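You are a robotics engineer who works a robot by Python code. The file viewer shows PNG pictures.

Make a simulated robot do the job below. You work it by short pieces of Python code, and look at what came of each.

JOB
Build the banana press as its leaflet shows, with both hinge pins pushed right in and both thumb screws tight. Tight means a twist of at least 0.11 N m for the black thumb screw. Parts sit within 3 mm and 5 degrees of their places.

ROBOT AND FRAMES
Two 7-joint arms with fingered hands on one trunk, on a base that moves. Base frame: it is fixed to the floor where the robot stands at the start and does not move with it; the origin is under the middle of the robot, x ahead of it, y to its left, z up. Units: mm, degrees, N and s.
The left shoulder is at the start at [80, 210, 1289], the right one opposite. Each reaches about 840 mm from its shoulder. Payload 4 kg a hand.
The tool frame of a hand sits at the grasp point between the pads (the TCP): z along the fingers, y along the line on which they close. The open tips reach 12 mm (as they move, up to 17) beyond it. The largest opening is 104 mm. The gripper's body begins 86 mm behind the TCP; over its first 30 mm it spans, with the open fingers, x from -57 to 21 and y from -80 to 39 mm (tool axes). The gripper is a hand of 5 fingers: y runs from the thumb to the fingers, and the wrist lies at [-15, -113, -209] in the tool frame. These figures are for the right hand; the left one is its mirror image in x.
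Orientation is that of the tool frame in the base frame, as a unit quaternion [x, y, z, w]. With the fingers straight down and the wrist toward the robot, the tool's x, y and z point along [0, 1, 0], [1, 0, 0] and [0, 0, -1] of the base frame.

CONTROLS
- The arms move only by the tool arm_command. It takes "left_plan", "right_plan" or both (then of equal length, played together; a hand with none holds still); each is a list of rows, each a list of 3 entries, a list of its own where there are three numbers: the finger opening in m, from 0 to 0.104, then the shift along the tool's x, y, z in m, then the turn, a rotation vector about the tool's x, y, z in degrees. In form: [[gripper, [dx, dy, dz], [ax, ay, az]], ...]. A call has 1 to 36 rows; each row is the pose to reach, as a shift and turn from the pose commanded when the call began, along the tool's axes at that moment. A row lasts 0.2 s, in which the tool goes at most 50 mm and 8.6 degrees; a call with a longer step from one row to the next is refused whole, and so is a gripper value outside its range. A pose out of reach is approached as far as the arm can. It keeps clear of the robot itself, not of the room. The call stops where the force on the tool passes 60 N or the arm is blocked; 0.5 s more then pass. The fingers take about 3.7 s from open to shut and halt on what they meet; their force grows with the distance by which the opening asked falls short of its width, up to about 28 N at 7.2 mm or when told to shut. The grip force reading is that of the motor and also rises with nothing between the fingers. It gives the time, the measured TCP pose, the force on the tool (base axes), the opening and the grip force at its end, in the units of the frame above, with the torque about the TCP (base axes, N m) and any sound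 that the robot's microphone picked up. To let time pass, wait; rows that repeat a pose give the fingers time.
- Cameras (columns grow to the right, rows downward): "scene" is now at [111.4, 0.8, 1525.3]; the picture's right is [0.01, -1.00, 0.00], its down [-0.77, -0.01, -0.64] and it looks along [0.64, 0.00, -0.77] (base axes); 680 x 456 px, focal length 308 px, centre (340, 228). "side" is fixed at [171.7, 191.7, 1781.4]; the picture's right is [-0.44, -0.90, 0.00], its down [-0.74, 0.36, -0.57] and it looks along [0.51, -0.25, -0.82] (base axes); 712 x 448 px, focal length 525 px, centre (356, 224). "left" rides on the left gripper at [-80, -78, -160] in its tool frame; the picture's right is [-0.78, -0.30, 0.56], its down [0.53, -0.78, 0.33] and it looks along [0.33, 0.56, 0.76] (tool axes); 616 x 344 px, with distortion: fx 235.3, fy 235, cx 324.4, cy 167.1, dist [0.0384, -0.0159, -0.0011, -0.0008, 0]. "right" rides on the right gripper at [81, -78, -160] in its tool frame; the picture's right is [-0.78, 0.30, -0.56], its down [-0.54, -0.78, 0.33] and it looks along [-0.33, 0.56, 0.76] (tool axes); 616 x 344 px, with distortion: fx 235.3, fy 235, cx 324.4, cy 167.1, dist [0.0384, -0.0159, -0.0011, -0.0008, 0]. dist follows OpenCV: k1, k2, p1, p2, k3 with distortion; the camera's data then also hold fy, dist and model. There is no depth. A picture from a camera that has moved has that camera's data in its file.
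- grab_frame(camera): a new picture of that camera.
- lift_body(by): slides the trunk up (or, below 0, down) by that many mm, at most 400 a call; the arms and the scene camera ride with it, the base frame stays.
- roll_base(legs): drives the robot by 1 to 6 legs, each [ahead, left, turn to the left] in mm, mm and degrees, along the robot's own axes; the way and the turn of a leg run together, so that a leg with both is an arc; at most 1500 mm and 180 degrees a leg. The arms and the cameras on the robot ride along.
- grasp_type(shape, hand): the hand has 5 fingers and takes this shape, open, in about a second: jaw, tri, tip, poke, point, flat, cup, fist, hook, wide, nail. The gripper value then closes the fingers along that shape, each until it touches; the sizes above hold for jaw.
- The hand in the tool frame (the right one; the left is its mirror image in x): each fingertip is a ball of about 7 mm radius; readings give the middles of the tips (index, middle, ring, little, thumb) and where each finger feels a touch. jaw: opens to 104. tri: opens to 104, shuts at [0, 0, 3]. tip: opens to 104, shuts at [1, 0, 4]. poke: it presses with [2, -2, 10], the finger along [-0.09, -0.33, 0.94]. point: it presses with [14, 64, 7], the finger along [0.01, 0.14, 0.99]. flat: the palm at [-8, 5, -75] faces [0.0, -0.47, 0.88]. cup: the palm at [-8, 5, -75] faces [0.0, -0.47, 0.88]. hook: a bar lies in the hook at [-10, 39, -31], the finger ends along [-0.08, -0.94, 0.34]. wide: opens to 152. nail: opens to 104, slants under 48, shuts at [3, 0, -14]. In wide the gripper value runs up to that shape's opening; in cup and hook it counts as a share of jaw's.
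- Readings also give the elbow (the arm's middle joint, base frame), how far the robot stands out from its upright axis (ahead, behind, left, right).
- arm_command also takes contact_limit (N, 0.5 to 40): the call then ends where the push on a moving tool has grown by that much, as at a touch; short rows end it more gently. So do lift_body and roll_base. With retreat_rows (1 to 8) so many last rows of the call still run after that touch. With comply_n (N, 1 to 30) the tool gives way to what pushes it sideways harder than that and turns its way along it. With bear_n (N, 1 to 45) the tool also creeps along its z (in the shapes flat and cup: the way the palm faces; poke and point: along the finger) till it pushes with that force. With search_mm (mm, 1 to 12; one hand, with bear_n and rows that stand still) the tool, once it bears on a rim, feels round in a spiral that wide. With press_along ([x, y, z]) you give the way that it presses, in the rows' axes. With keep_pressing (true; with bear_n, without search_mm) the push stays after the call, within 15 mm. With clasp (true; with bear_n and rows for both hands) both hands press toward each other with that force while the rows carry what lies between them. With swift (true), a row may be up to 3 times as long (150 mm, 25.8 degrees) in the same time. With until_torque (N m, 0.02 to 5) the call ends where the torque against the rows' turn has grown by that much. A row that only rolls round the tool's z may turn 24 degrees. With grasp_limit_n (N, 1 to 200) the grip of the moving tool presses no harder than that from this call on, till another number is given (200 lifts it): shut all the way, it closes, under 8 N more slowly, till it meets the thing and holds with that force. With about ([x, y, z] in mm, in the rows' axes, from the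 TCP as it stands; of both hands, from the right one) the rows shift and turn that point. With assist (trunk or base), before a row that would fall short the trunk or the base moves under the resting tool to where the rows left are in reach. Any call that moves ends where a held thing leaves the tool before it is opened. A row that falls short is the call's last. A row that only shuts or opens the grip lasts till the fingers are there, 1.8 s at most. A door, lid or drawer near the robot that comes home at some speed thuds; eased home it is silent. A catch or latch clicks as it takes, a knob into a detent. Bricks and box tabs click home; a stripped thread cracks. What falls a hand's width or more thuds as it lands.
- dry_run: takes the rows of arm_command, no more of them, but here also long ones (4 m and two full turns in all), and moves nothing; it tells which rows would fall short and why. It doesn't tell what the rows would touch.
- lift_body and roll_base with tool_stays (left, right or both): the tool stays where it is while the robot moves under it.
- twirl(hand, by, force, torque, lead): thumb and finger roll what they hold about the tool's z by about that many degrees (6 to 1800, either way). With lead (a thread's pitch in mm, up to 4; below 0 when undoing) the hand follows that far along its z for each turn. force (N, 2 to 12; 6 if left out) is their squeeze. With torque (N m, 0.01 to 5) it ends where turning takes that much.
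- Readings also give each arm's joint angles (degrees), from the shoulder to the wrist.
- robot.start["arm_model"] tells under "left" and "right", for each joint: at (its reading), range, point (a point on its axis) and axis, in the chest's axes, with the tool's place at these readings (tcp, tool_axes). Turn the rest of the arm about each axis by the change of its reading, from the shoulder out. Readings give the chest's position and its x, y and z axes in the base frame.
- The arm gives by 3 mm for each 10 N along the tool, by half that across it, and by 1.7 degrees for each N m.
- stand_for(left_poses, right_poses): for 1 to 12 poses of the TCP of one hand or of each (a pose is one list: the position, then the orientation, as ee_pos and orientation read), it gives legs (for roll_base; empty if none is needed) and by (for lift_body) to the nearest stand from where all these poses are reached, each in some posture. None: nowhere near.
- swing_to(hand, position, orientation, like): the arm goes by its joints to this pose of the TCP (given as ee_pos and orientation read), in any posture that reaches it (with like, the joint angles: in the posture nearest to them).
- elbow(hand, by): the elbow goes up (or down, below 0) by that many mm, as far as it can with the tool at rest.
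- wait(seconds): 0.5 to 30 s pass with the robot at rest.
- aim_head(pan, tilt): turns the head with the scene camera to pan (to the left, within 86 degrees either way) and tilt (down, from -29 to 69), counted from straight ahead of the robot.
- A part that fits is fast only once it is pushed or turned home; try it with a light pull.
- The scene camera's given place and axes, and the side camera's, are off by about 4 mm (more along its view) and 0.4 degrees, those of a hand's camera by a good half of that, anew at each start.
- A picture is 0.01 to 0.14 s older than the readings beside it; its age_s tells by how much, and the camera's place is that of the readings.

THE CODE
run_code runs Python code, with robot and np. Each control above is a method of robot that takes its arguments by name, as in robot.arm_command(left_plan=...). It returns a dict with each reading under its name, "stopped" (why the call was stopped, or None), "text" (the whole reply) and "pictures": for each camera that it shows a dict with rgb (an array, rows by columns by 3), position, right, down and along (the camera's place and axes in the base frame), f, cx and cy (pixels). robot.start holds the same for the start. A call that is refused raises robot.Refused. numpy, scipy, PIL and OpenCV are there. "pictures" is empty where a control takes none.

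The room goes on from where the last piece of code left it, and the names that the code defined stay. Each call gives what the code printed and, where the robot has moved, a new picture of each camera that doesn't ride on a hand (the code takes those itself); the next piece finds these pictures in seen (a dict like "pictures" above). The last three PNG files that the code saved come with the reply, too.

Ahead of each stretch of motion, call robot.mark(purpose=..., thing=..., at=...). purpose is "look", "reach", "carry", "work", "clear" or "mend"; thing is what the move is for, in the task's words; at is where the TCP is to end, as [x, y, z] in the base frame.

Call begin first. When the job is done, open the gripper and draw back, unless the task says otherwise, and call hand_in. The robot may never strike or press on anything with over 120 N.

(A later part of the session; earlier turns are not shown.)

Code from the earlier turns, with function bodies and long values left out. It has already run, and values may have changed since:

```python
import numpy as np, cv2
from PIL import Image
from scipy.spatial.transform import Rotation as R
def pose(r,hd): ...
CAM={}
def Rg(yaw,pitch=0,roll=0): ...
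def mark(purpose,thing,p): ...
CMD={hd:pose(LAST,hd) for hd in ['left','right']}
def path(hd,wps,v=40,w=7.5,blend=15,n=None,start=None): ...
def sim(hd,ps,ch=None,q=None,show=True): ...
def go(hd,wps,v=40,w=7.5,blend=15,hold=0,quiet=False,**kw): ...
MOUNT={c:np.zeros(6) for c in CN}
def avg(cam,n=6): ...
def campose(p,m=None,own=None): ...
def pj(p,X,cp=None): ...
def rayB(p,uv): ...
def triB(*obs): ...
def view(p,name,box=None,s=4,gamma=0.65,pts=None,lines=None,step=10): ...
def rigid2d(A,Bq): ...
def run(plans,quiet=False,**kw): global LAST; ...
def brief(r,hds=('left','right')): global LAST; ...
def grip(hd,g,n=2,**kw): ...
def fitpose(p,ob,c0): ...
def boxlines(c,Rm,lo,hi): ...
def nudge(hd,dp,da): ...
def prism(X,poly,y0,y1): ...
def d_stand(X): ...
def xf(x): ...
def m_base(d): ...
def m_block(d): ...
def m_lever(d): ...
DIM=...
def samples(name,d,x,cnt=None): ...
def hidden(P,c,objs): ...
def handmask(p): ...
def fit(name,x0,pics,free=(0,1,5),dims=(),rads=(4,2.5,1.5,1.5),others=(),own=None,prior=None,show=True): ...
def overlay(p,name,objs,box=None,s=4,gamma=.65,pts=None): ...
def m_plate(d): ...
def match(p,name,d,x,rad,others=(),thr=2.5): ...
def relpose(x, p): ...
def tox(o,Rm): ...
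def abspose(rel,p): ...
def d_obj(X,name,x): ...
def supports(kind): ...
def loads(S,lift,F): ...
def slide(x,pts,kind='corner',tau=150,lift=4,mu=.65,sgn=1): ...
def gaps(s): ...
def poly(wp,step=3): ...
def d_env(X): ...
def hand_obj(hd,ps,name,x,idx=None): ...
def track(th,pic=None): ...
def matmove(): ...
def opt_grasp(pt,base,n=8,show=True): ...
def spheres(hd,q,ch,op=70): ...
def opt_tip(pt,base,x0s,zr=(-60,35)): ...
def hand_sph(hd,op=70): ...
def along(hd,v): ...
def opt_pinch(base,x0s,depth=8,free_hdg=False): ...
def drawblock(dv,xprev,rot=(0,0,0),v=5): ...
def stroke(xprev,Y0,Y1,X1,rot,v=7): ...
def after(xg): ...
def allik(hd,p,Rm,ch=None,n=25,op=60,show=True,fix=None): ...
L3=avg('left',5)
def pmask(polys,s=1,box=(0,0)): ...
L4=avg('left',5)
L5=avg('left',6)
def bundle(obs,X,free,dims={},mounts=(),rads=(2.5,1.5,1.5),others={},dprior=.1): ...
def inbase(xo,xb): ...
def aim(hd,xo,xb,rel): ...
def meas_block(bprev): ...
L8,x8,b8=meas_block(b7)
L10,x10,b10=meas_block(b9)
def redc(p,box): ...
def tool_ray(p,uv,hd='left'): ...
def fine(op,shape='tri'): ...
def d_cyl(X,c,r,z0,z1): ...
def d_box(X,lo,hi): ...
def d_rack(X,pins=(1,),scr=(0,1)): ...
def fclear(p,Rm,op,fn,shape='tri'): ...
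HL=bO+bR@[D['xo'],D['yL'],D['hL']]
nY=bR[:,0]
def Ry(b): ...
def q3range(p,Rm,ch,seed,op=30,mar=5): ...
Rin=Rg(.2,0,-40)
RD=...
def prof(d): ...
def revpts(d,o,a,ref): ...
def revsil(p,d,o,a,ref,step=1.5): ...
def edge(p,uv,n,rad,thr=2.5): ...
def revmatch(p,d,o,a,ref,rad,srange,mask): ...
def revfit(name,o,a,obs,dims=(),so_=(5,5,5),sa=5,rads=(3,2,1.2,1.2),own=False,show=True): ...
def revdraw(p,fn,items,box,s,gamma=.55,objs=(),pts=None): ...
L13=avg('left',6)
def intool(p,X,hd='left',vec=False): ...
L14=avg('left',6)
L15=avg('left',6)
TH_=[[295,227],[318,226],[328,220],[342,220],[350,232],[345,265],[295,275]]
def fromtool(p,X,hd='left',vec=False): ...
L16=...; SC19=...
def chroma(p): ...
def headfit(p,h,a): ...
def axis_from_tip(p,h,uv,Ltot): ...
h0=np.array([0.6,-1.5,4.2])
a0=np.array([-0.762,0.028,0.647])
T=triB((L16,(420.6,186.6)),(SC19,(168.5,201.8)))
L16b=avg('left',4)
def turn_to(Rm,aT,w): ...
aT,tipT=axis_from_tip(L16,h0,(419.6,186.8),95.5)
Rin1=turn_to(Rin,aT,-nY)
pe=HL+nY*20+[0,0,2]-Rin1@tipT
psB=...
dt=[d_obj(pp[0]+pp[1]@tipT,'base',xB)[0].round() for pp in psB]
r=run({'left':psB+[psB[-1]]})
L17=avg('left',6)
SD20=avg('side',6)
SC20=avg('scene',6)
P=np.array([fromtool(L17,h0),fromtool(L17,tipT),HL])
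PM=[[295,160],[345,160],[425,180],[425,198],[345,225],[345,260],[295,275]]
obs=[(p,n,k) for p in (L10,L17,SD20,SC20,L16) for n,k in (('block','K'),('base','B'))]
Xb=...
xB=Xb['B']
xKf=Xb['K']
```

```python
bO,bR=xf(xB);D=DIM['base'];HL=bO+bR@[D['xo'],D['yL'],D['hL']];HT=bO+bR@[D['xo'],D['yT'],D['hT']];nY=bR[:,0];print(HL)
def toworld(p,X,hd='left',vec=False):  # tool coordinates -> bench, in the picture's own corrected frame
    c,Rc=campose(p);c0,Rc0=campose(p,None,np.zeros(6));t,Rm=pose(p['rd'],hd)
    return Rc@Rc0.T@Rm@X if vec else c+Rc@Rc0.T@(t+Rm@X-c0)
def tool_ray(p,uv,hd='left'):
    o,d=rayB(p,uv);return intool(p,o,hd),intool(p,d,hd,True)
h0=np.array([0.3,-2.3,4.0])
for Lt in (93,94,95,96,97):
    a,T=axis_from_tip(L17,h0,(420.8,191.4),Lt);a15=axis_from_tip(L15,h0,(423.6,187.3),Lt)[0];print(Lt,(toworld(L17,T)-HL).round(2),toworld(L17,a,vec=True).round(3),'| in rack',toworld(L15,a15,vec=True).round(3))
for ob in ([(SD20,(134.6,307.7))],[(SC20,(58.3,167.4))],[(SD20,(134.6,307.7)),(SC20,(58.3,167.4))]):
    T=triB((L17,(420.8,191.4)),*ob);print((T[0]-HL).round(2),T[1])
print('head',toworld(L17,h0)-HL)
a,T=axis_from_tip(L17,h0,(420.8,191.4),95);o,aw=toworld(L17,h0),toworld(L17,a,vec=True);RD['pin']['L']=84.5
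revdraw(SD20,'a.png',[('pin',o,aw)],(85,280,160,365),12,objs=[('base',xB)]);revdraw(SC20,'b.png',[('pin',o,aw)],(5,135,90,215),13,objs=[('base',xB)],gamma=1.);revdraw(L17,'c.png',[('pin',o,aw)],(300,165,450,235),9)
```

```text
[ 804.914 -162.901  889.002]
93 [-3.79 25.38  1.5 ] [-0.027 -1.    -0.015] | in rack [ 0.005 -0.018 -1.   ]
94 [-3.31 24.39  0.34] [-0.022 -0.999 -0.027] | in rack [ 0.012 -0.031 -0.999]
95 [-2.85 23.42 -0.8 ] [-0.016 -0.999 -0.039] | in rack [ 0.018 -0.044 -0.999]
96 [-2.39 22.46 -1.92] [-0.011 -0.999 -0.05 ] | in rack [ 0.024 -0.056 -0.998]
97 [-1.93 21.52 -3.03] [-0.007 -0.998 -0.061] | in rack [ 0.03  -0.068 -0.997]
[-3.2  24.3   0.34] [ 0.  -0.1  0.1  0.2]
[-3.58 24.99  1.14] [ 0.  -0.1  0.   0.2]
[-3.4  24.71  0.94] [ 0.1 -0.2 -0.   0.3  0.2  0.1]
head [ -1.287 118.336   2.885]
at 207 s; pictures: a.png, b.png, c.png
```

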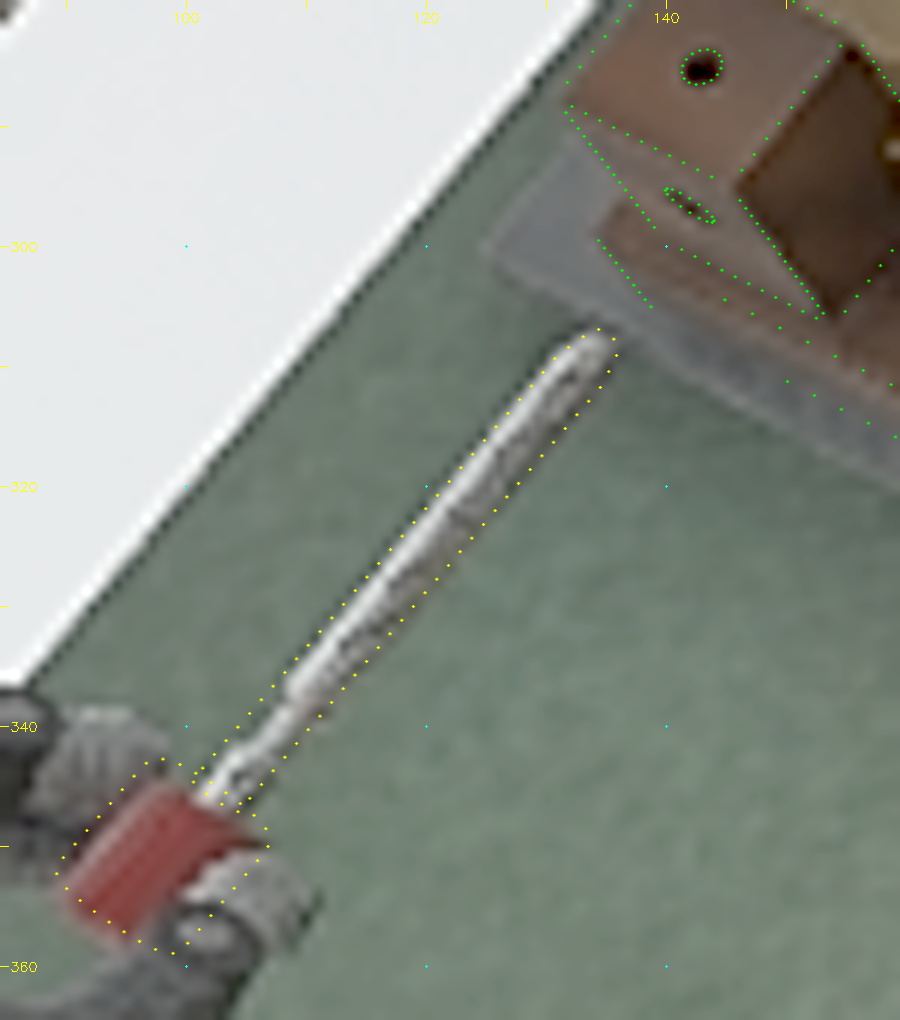

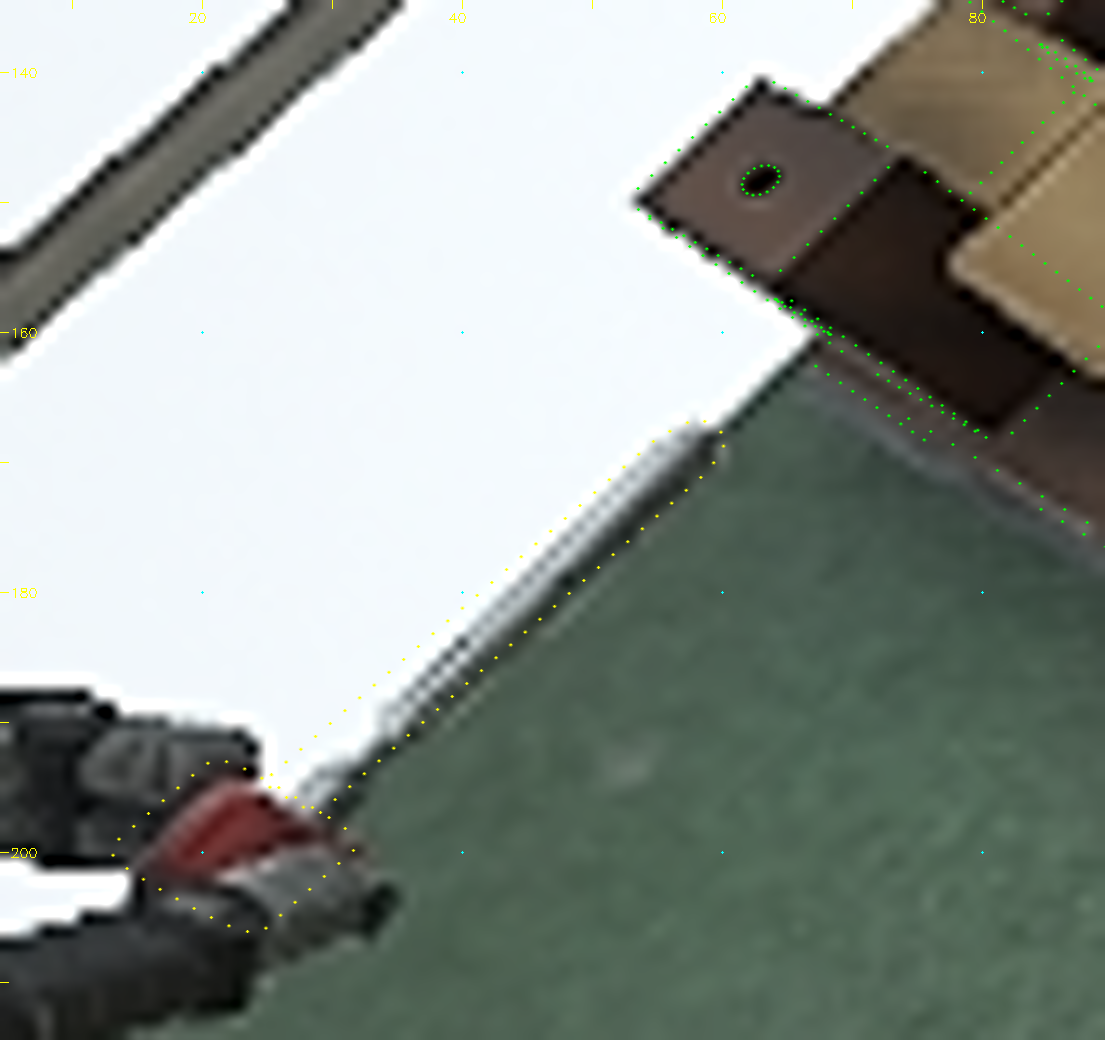

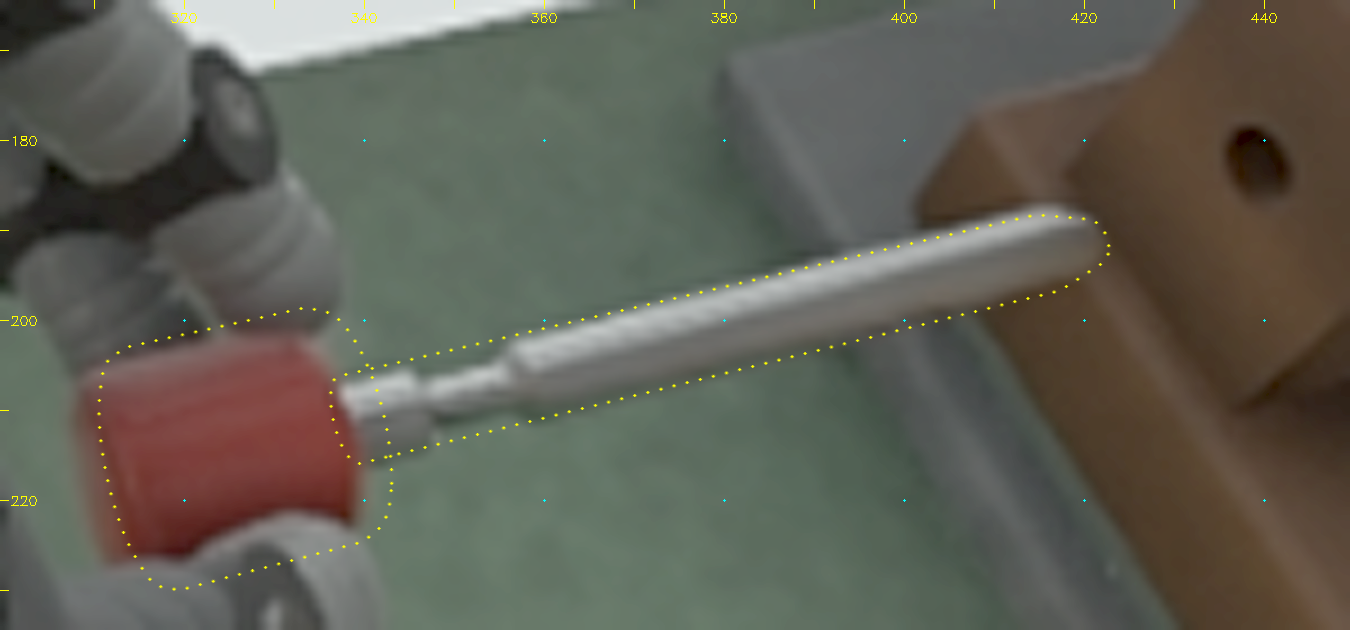

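```python
Tw=HL+[-3.4,24.7,0.9];aw=np.array([-.018,-1,-.014]);aw/=np.linalg.norm(aw)
tipT=intool(L17,Tw);aT=intool(L17,aw,vec=True);h0=tipT-95.5*aT;print(tipT,aT,h0)
def pin_aim(Tw,aw,goal):
    Dm=turn_to(np.eye(3),aw,-nY);p,Rm=CMD['left'];return goal+Dm@(p-Tw),Dm@Rm
t=pin_aim(Tw,aw,HL+nY*3)
mark('work','first hinge pin',t[0]-nY*85)
r=go('left',[(t[0]+nY*10,t[1]),t],v=7,blend=0,hold=1)
def pin_pics(H,box=(385,135,495,220)):
    L=avg('left',6);S=avg('side',6);C=avg('scene',6);L['mask']=[PM]
    bundle([(p,n,k) for p in (L,S,C) for n,k in (('block','K'),('base','B'))],{'K':xKf,'B':xB},{},rads=(3,1.5,1.2))
    o,a=toworld(L,h0),toworld(L,aT,vec=True);print('tip',(toworld(L,tipT)-H).round(2),'head',(o-H).round(2))
    revdraw(L,'a.png',[('pin',o,a)],box,min(12,1300//(box[2]-box[0])),objs=[('base',xB)],pts=np.array([H,toworld(L,tipT)]))
    for p,fn in ((S,'b.png'),(C,'c.png')):
        u,v=pj(p,H)[0];revdraw(p,fn,[('pin',o,a)],(u-45,v-40,u+35,v+40),10,gamma=.65)
    return L,S,C
L18,SD21,SC21=pin_pics(HL)
```

```text
[-65.986  -0.094  70.162] [-0.713  0.028  0.701] [ 2.062 -2.779  3.211]
  off left [-0.6  3.2  0.3] [ 0.2 -0.1  0.1]
t 208.6 stopped: None | chest [  21.1  -53.3 1266.6] -45.3
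  left [807.  -63.7 892.3] F [-0.3 -0.6 -0.7] T [ 0.   -0.03  0.  ] op 13.5 gf 14.1 q [ 60.  40. -18.  49.  59. -53.  -5.] elb [ 395.   92. 1024.]
   left_touch : [[-5.1, 8.5, 4.9], [7.5, 8.0, 2.7], None, None, [0.3, -11.7, 3.5]]
n [141, 189, 189, 654, 170, 671] rms 0.302
  {}
tip [ 1.12  4.05 -2.96] head [ 0.62 99.55 -2.33]
at 209 s; pictures: scene, side, a.png, b.png, c.png
```

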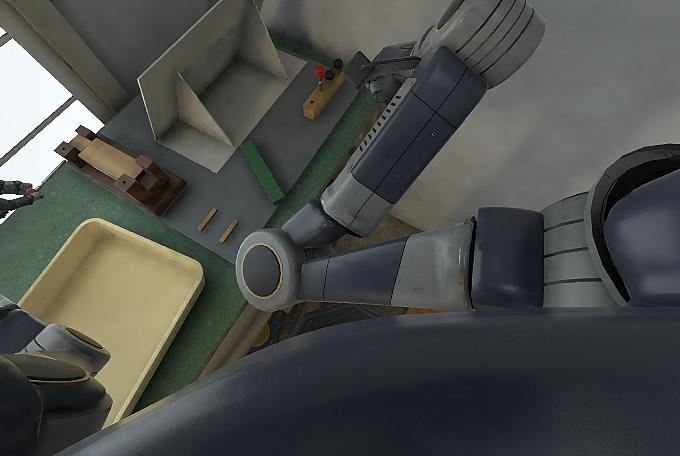

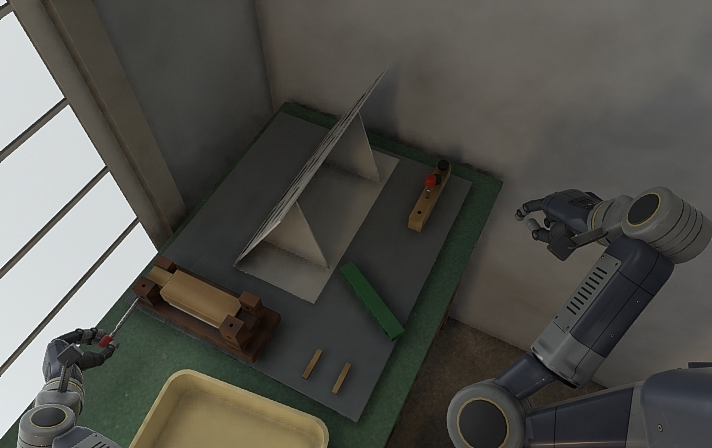

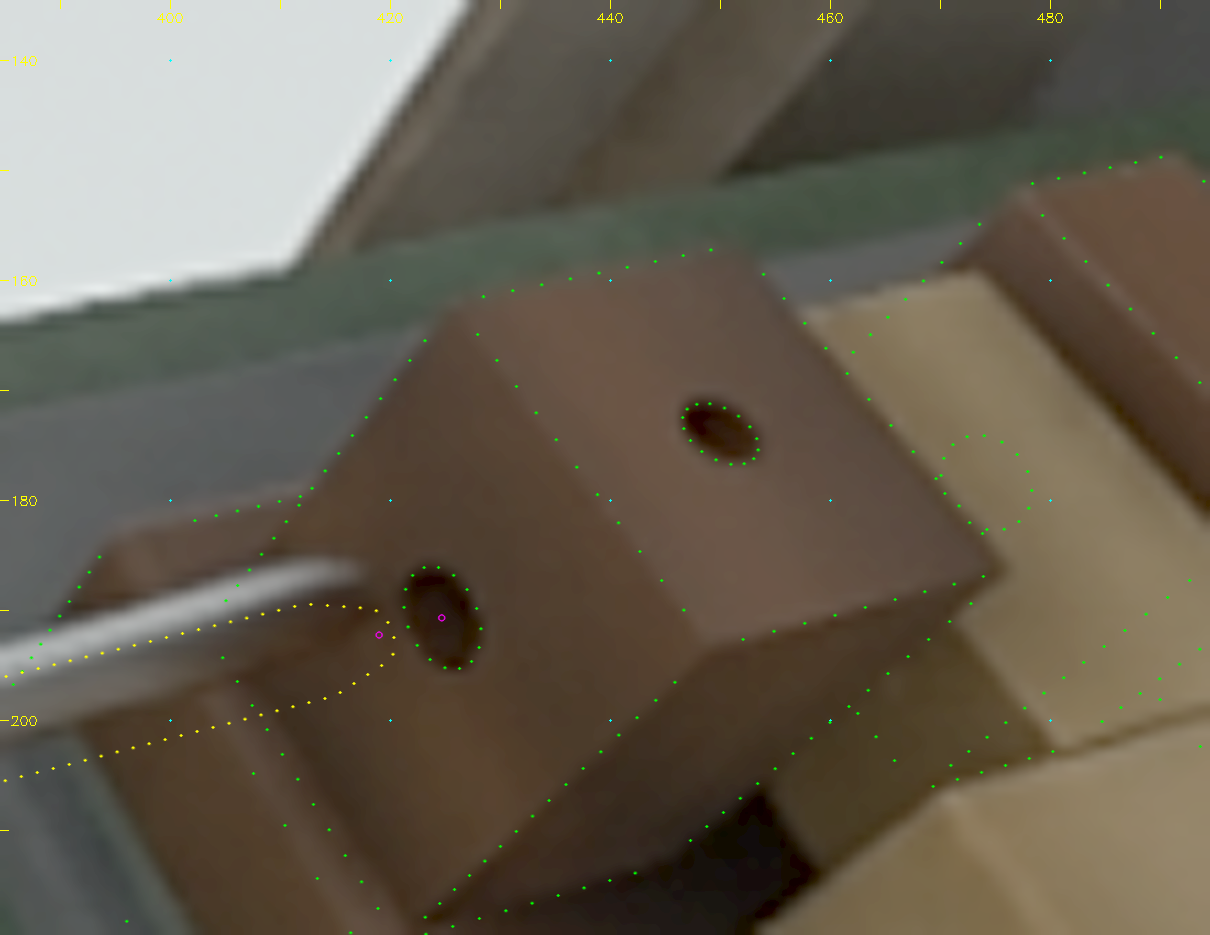

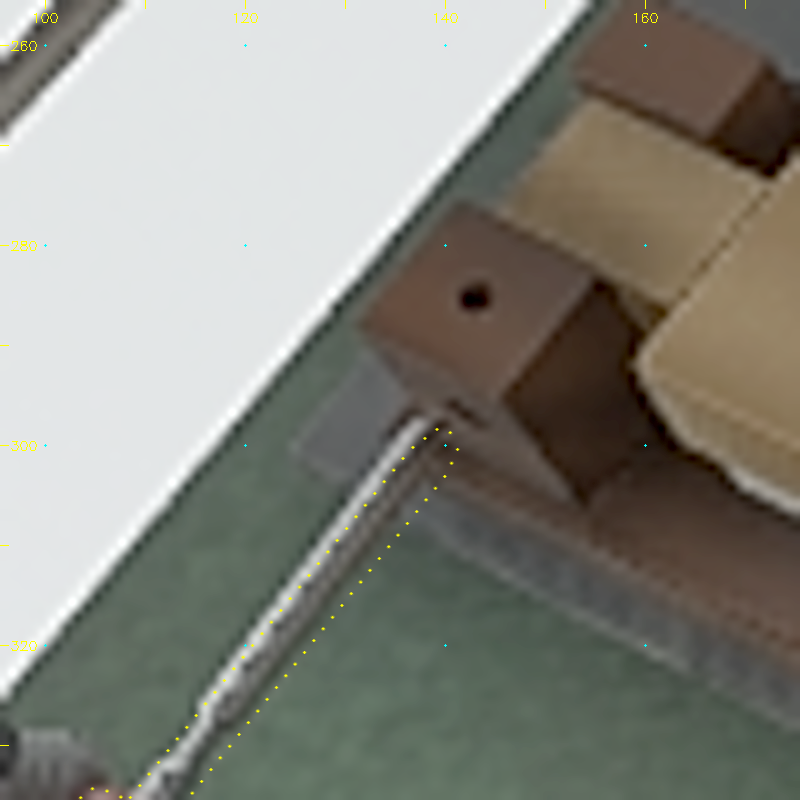

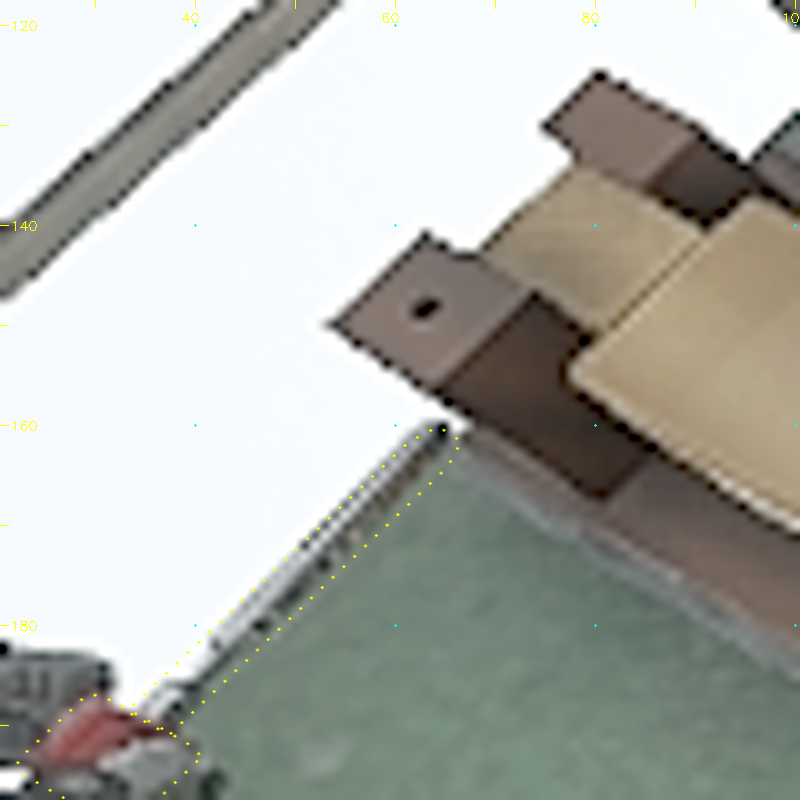

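```python
print(CAM['left'])
for p in (L3,L4,L5,L8,L10,L13,L15,L16,L17,L18):
    t,Rm=pose(p['rd'],'left');campose(p);print((Rm.T@(p['_c']-t)).round(1),np.degrees(R.from_matrix(Rm.T@p['_R']@CAM['left'][1].T).as_rotvec()).round(2),p.get('own',np.zeros(6)).round(2))
for ob in ([(SD21,(138.6,297.9))],[(SC21,(64.3,160.4))],[(SD21,(138.6,297.9)),(SC21,(64.3,160.4))]):
    T=triB((L18,(418.3,188.8)),*ob);print((T[0]-HL).round(2),T[1])
ims=[]
for p in (L15,L16,L17,L18):
    view(p,'t.png',(290,175,440,235),6,gamma=.5);ims.append(np.array(Image.open('t.png')))
Image.fromarray(np.vstack(ims)).save('a.png');view(L18,'b.png',(400,175,435,203),28,gamma=.45,step=5);view(SD21,'c.png',(125,288,152,312),30,gamma=.5,step=5)
for p in (L15,L16,L17,L18): print(p['rd']['left_fingertips'],p['rd']['left_grasp_force'],p['rd']['left_opening'])
```

```text
(array([ -80.625,  -77.925, -159.076]), array([[-0.777,  0.535,  0.333],
       [-0.298, -0.777,  0.554],
       [ 0.555,  0.331,  0.763]]))
[ -81.7  -78.6 -158.5] [-0.05 -0.01 -0.03] [-0.28 -0.18  0.36  0.05 -0.04  0.02]
[ -79.7  -77.3 -159.2] [ 0.06 -0.05 -0.05] [ 0.32  0.02  0.18  0.05  0.07 -0.03]
[ -81.7  -77.9 -160. ] [-0.24  0.13  0.02] [ 0.27  0.16  0.38  0.    0.04 -0.02]
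[ -79.2  -78.2 -157.9] [-0.12 -0.12  0.06] [ 0.54  0.23 -0.52 -0.07  0.01 -0.04]
[ -79.8  -77.9 -157.7] [-0.18  0.12 -0.14] [ 0.42 -0.48  0.04  0.04  0.04  0.04]
[ -81.6  -76.8 -159. ] [0.   0.14 0.06] [-0.15  0.27 -0.18 -0.03 -0.01  0.  ]
[ -79.7  -78.5 -159.6] [-0.03  0.18  0.  ] [0. 0. 0. 0. 0. 0.]
[ -80.4  -78.  -159.4] [-0.04  0.13  0.02] [ 0.4   0.08  0.02  0.02  0.07 -0.01]
[ -79.6  -77.3 -157.7] [-0.19  0.19 -0.05] [ 0.    0.07  0.97 -0.04 -0.13 -0.  ]
[ -81.1  -77.9 -160.6] [-0.1   0.02 -0.1 ] [-0.82  0.25  1.87 -0.02 -0.26  0.04]
[3.29 5.17 0.29] [ 0.  -0.1  0.1  0.2]
[ 3.73  4.09 -1.34] [-0.1  0.2 -0.1 -0.5]
[ 3.69  4.41 -0.98] [-0.2  0.1  0.5  0.1 -0.3 -0.5]
[[-8.2, 13.1, 5.3], [9.1, 13.4, 3.5], [25.1, -3.9, -66.0], [37.2, -6.2, -70.8], [0.5, -17.6, 3.0]] 9.5 14.5
[[-9.4, 12.5, 3.4], [9.4, 11.4, 3.7], [25.1, -3.9, -66.0], [37.2, -6.2, -70.8], [-1.2, -17.3, 3.4]] 9.8 13.5
[[-8.8, 12.0, 3.9], [7.7, 12.9, 4.5], [25.1, -3.9, -66.0], [37.2, -6.2, -70.8], [1.1, -17.4, 3.2]] 14.5 13.4
[[-8.8, 12.0, 3.9], [8.1, 12.6, 2.2], [25.1, -3.9, -66.0], [37.2, -6.2, -70.8], [-1.2, -17.8, 2.9]] 14.1 13.5
at 209 s; pictures: a.png, b.png, c.png
```

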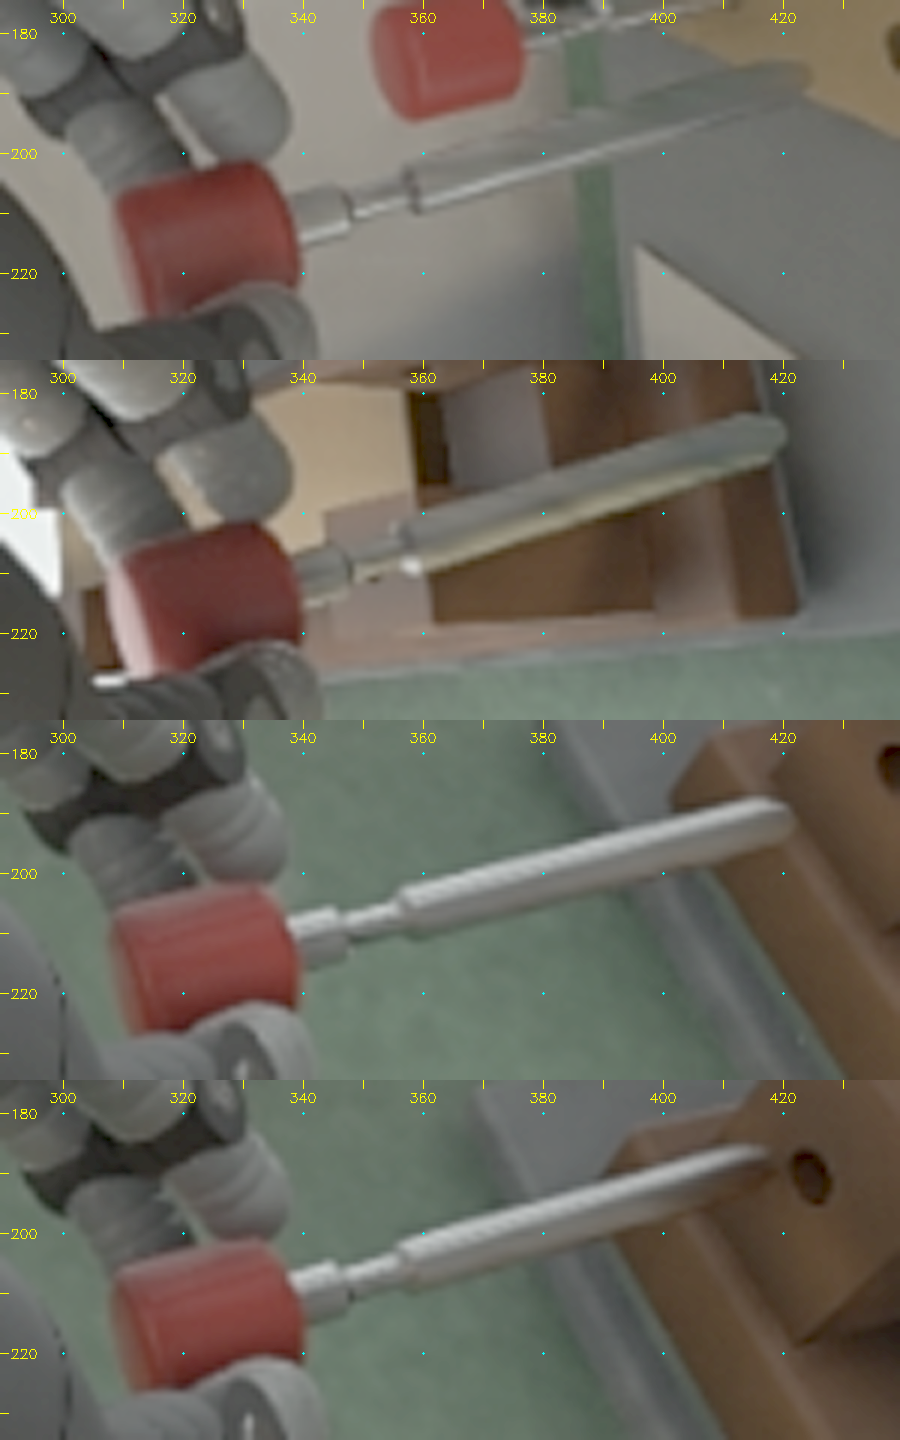

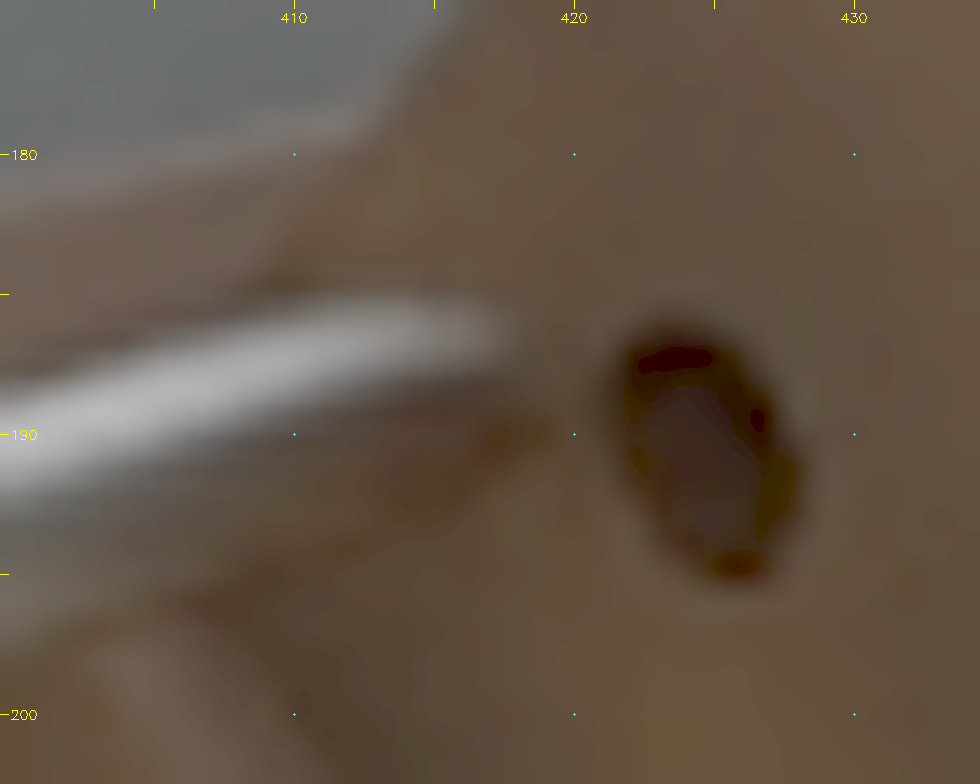

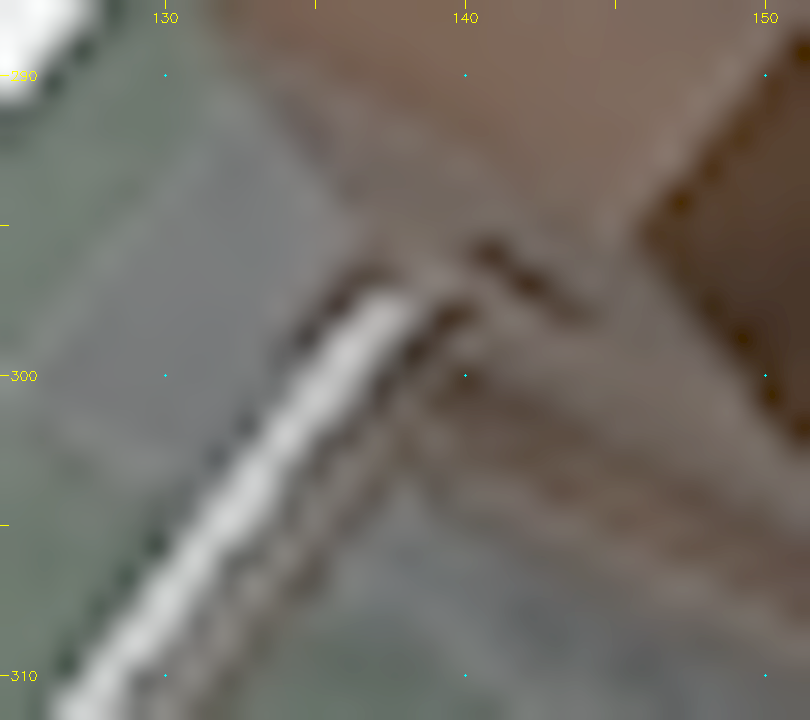

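```python
CAM['left']=(np.array([-80.4,-77.8,-159.]),R.from_rotvec(np.radians([-.09,.07,-.01])).as_matrix()@CAM['left'][1])
def toolpose(p,hd='left'):
    c,Rc=campose(p);m=MOUNT[hd];Rct=CAM[hd][1]@cv2.Rodrigues(np.radians(m[3:]))[0];ct=CAM[hd][0]+CAM[hd][1]@m[:3];Rm=Rc@Rct.T;return c-Rm@ct,Rm
def intool(p,X,hd='left',vec=False): t,Rm=toolpose(p,hd);return Rm.T@X if vec else Rm.T@(X-t)
def toworld(p,X,hd='left',vec=False): t,Rm=toolpose(p,hd);return Rm@X if vec else t+Rm@X
o,d=tool_ray(L17,(323.8,214.8));h0=o+d*(-2.3-o[1])/d[1];tipT=intool(L17,Tw);Lt=np.linalg.norm(tipT-h0);print(h0,tipT,Lt,'rigid',(toworld(L18,tipT)-HL).round(2))
aT,tipT=axis_from_tip(L18,h0,(417.4,188.6),Lt);T1=toworld(L18,tipT);T2=triB((L18,(417.4,188.6)),(SD21,(138.5,297.8)),(SC21,(64.3,160.4)))[0];aw=toworld(L18,aT,vec=True)
print((T1-HL).round(2),(T2-HL).round(2),aw.round(3))
Tm=(T1+T2)/2+[.5,0,-.3]
if np.linalg.norm(T1-T2)<3.5:
    t=pin_aim(Tm,aw,HL+nY*2.5)
    r=run({'left':[(t[0]-nY*s,t[1],0) for s in (0,2,5,8,11,14)]},contact_limit=3)
    L19,SD22,SC22=pin_pics(HL,(300,135,480,235))
```

```text
[ 1.684 -2.3    3.231] [-67.325  -0.959  68.995] 95.33584642462706 rigid [0.14 4.48 0.45]
[ 4.39  4.47 -1.5 ] [ 4.55  4.33 -1.88] [ 0.037 -1.    -0.01 ]
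  off left [ 1.1  2.9 -0.6] [-0.   0.2  0.3]
t 210.3 stopped: None | chest [  21.1  -53.4 1266.6] -45.3
  left [806.9 -79.9 892.4] F [ 0.6 -0.2 -0.1] T [ 0.05  0.01 -0.03] op 13.5 gf 13.6 q [ 59.  41. -18.  48.  60. -54.  -6.] elb [ 401.   89. 1028.]
   left_touch : [[-6.0, 8.3, 4.6], [7.4, 7.9, 2.4], None, None, [1.3, -12.5, 4.1]]
n [146, 174, 189, 651, 169, 669] rms 0.296
  {}
tip [ -0.52 -12.11   0.28] head [-1.06 83.29 -0.49]
at 210 s; pictures: scene, side, a.png, b.png, c.png
```

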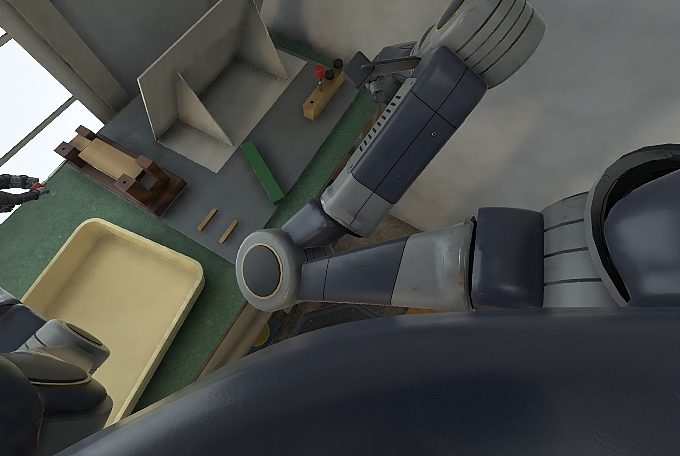

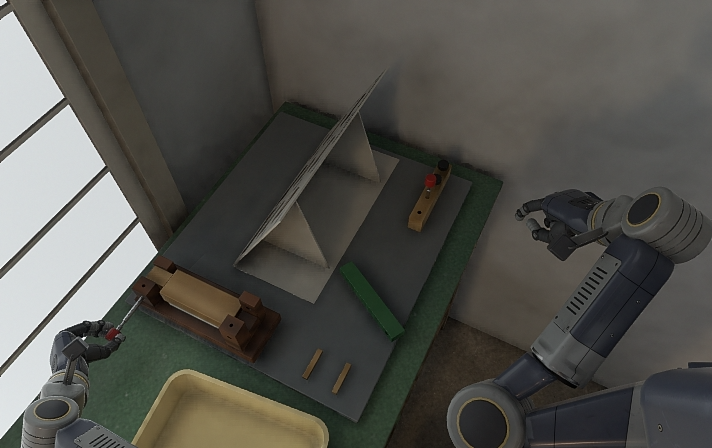

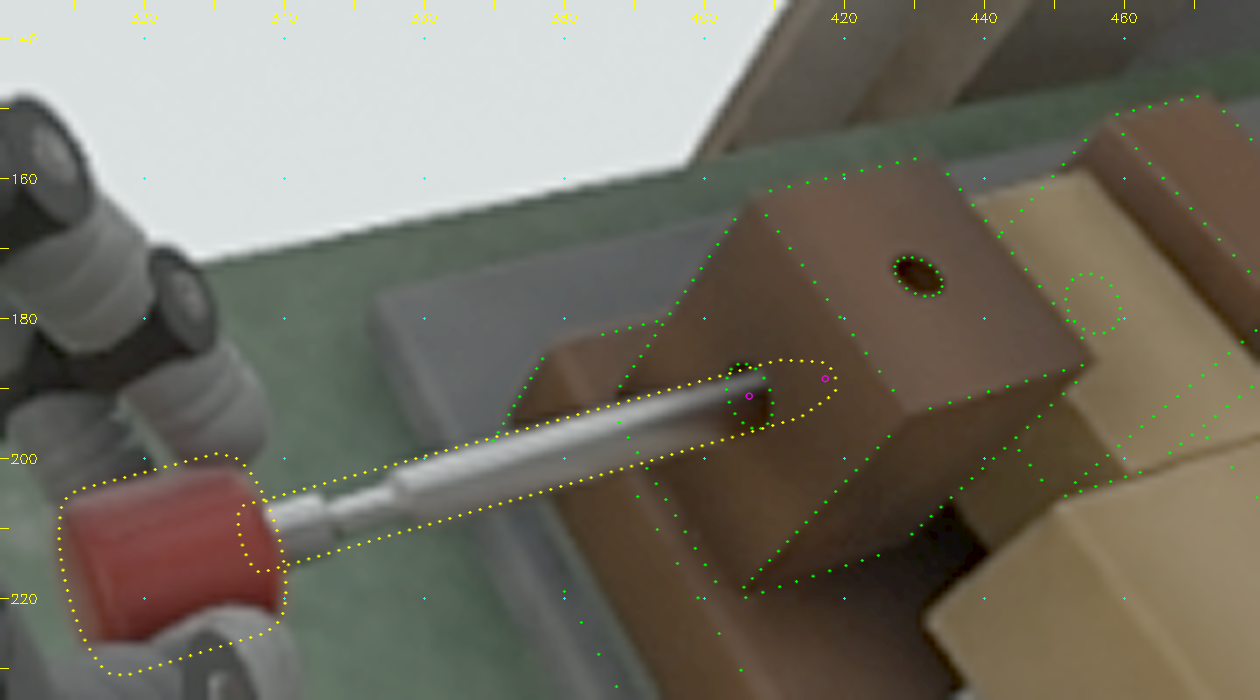

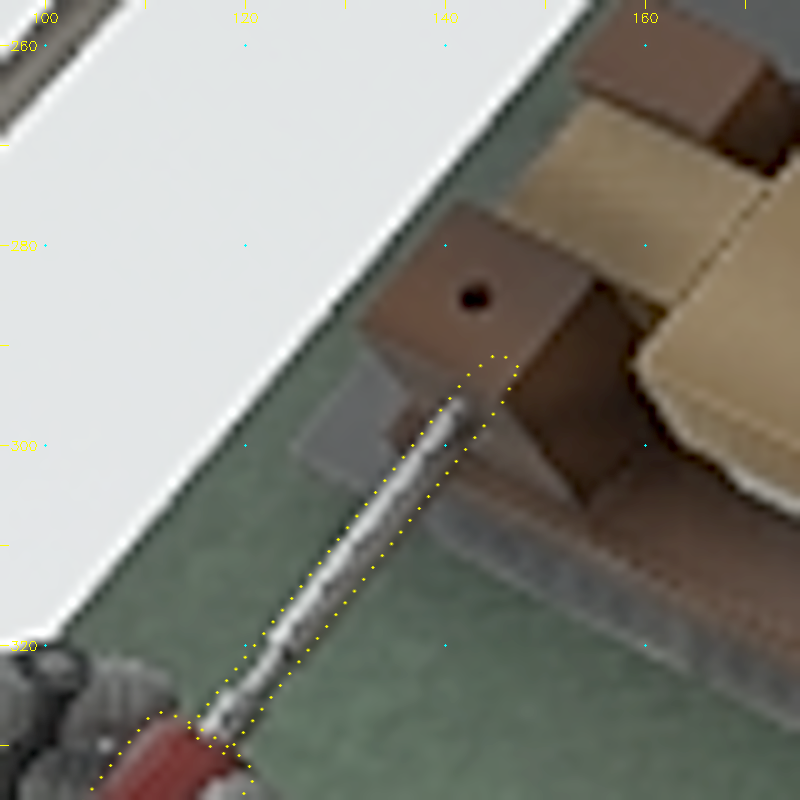

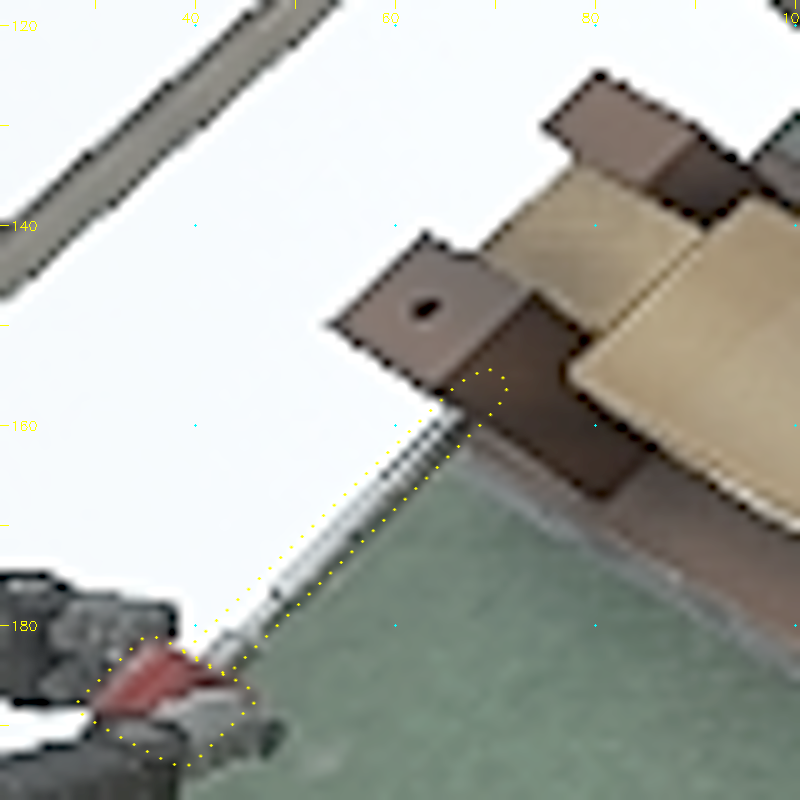

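```python
p,Rm=CMD['left'];p=p+[.5,0,.3]
r=run({'left':[(p-nY*s,Rm,0) for s in np.r_[3:68:4.5,68]]},contact_limit=5)
L20=avg('left',6);L20['mask']=[[[280,140],[345,160],[345,260],[280,275]]];bundle([(L20,'base','B'),(L20,'block','K')],{'K':xKf,'B':xB},{},rads=(3,1.5,1.2));print('head',(toworld(L20,h0)-HL).round(2))
overlay(L20,'a.png',[('base',xB),('block',xKf)],(280,130,480,260),6.5,gamma=.55)
SD23=avg('side',6);SC23=avg('scene',6);overlay(SD23,'b.png',[('base',xB)],(105,240,205,330),10);overlay(SC23,'c.png',[('base',xB)],(25,110,125,200),10)
```

```text
off left [1.7 7.8 2.4] [-0.1  0.1  0.1]
t 214.2 stopped: stopped in row 16 (left hand): the force on the tool changed by as much as was asked; the commanded pose now lies on the row's line, as far along as the tool got | chest [  20.7  -53.3 1266.6] -45.3
  left [ 808.1 -142.9  895.7] F [-0.2  2.3  0.6] T [-0.01 -0.02  0.01] op 13.5 gf 14.1 q [ 52.  41. -18.  48.  57. -48.   1.] elb [ 402.   64. 1026.]
   left_touch : [[-6.6, 8.2, 5.4], [9.1, 7.8, 3.4], None, None, [1.3, -11.4, 3.8]]
   stopped in row 16 (left hand) : the force on the tool changed by as much as was asked; the commanded pose now lies on the row's line, as far along as the tool got
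n [151, 127] rms 0.271
  {}
head [ 0.57 20.22  1.67]
at 214 s; pictures: scene, side, a.png, b.png, c.png
```

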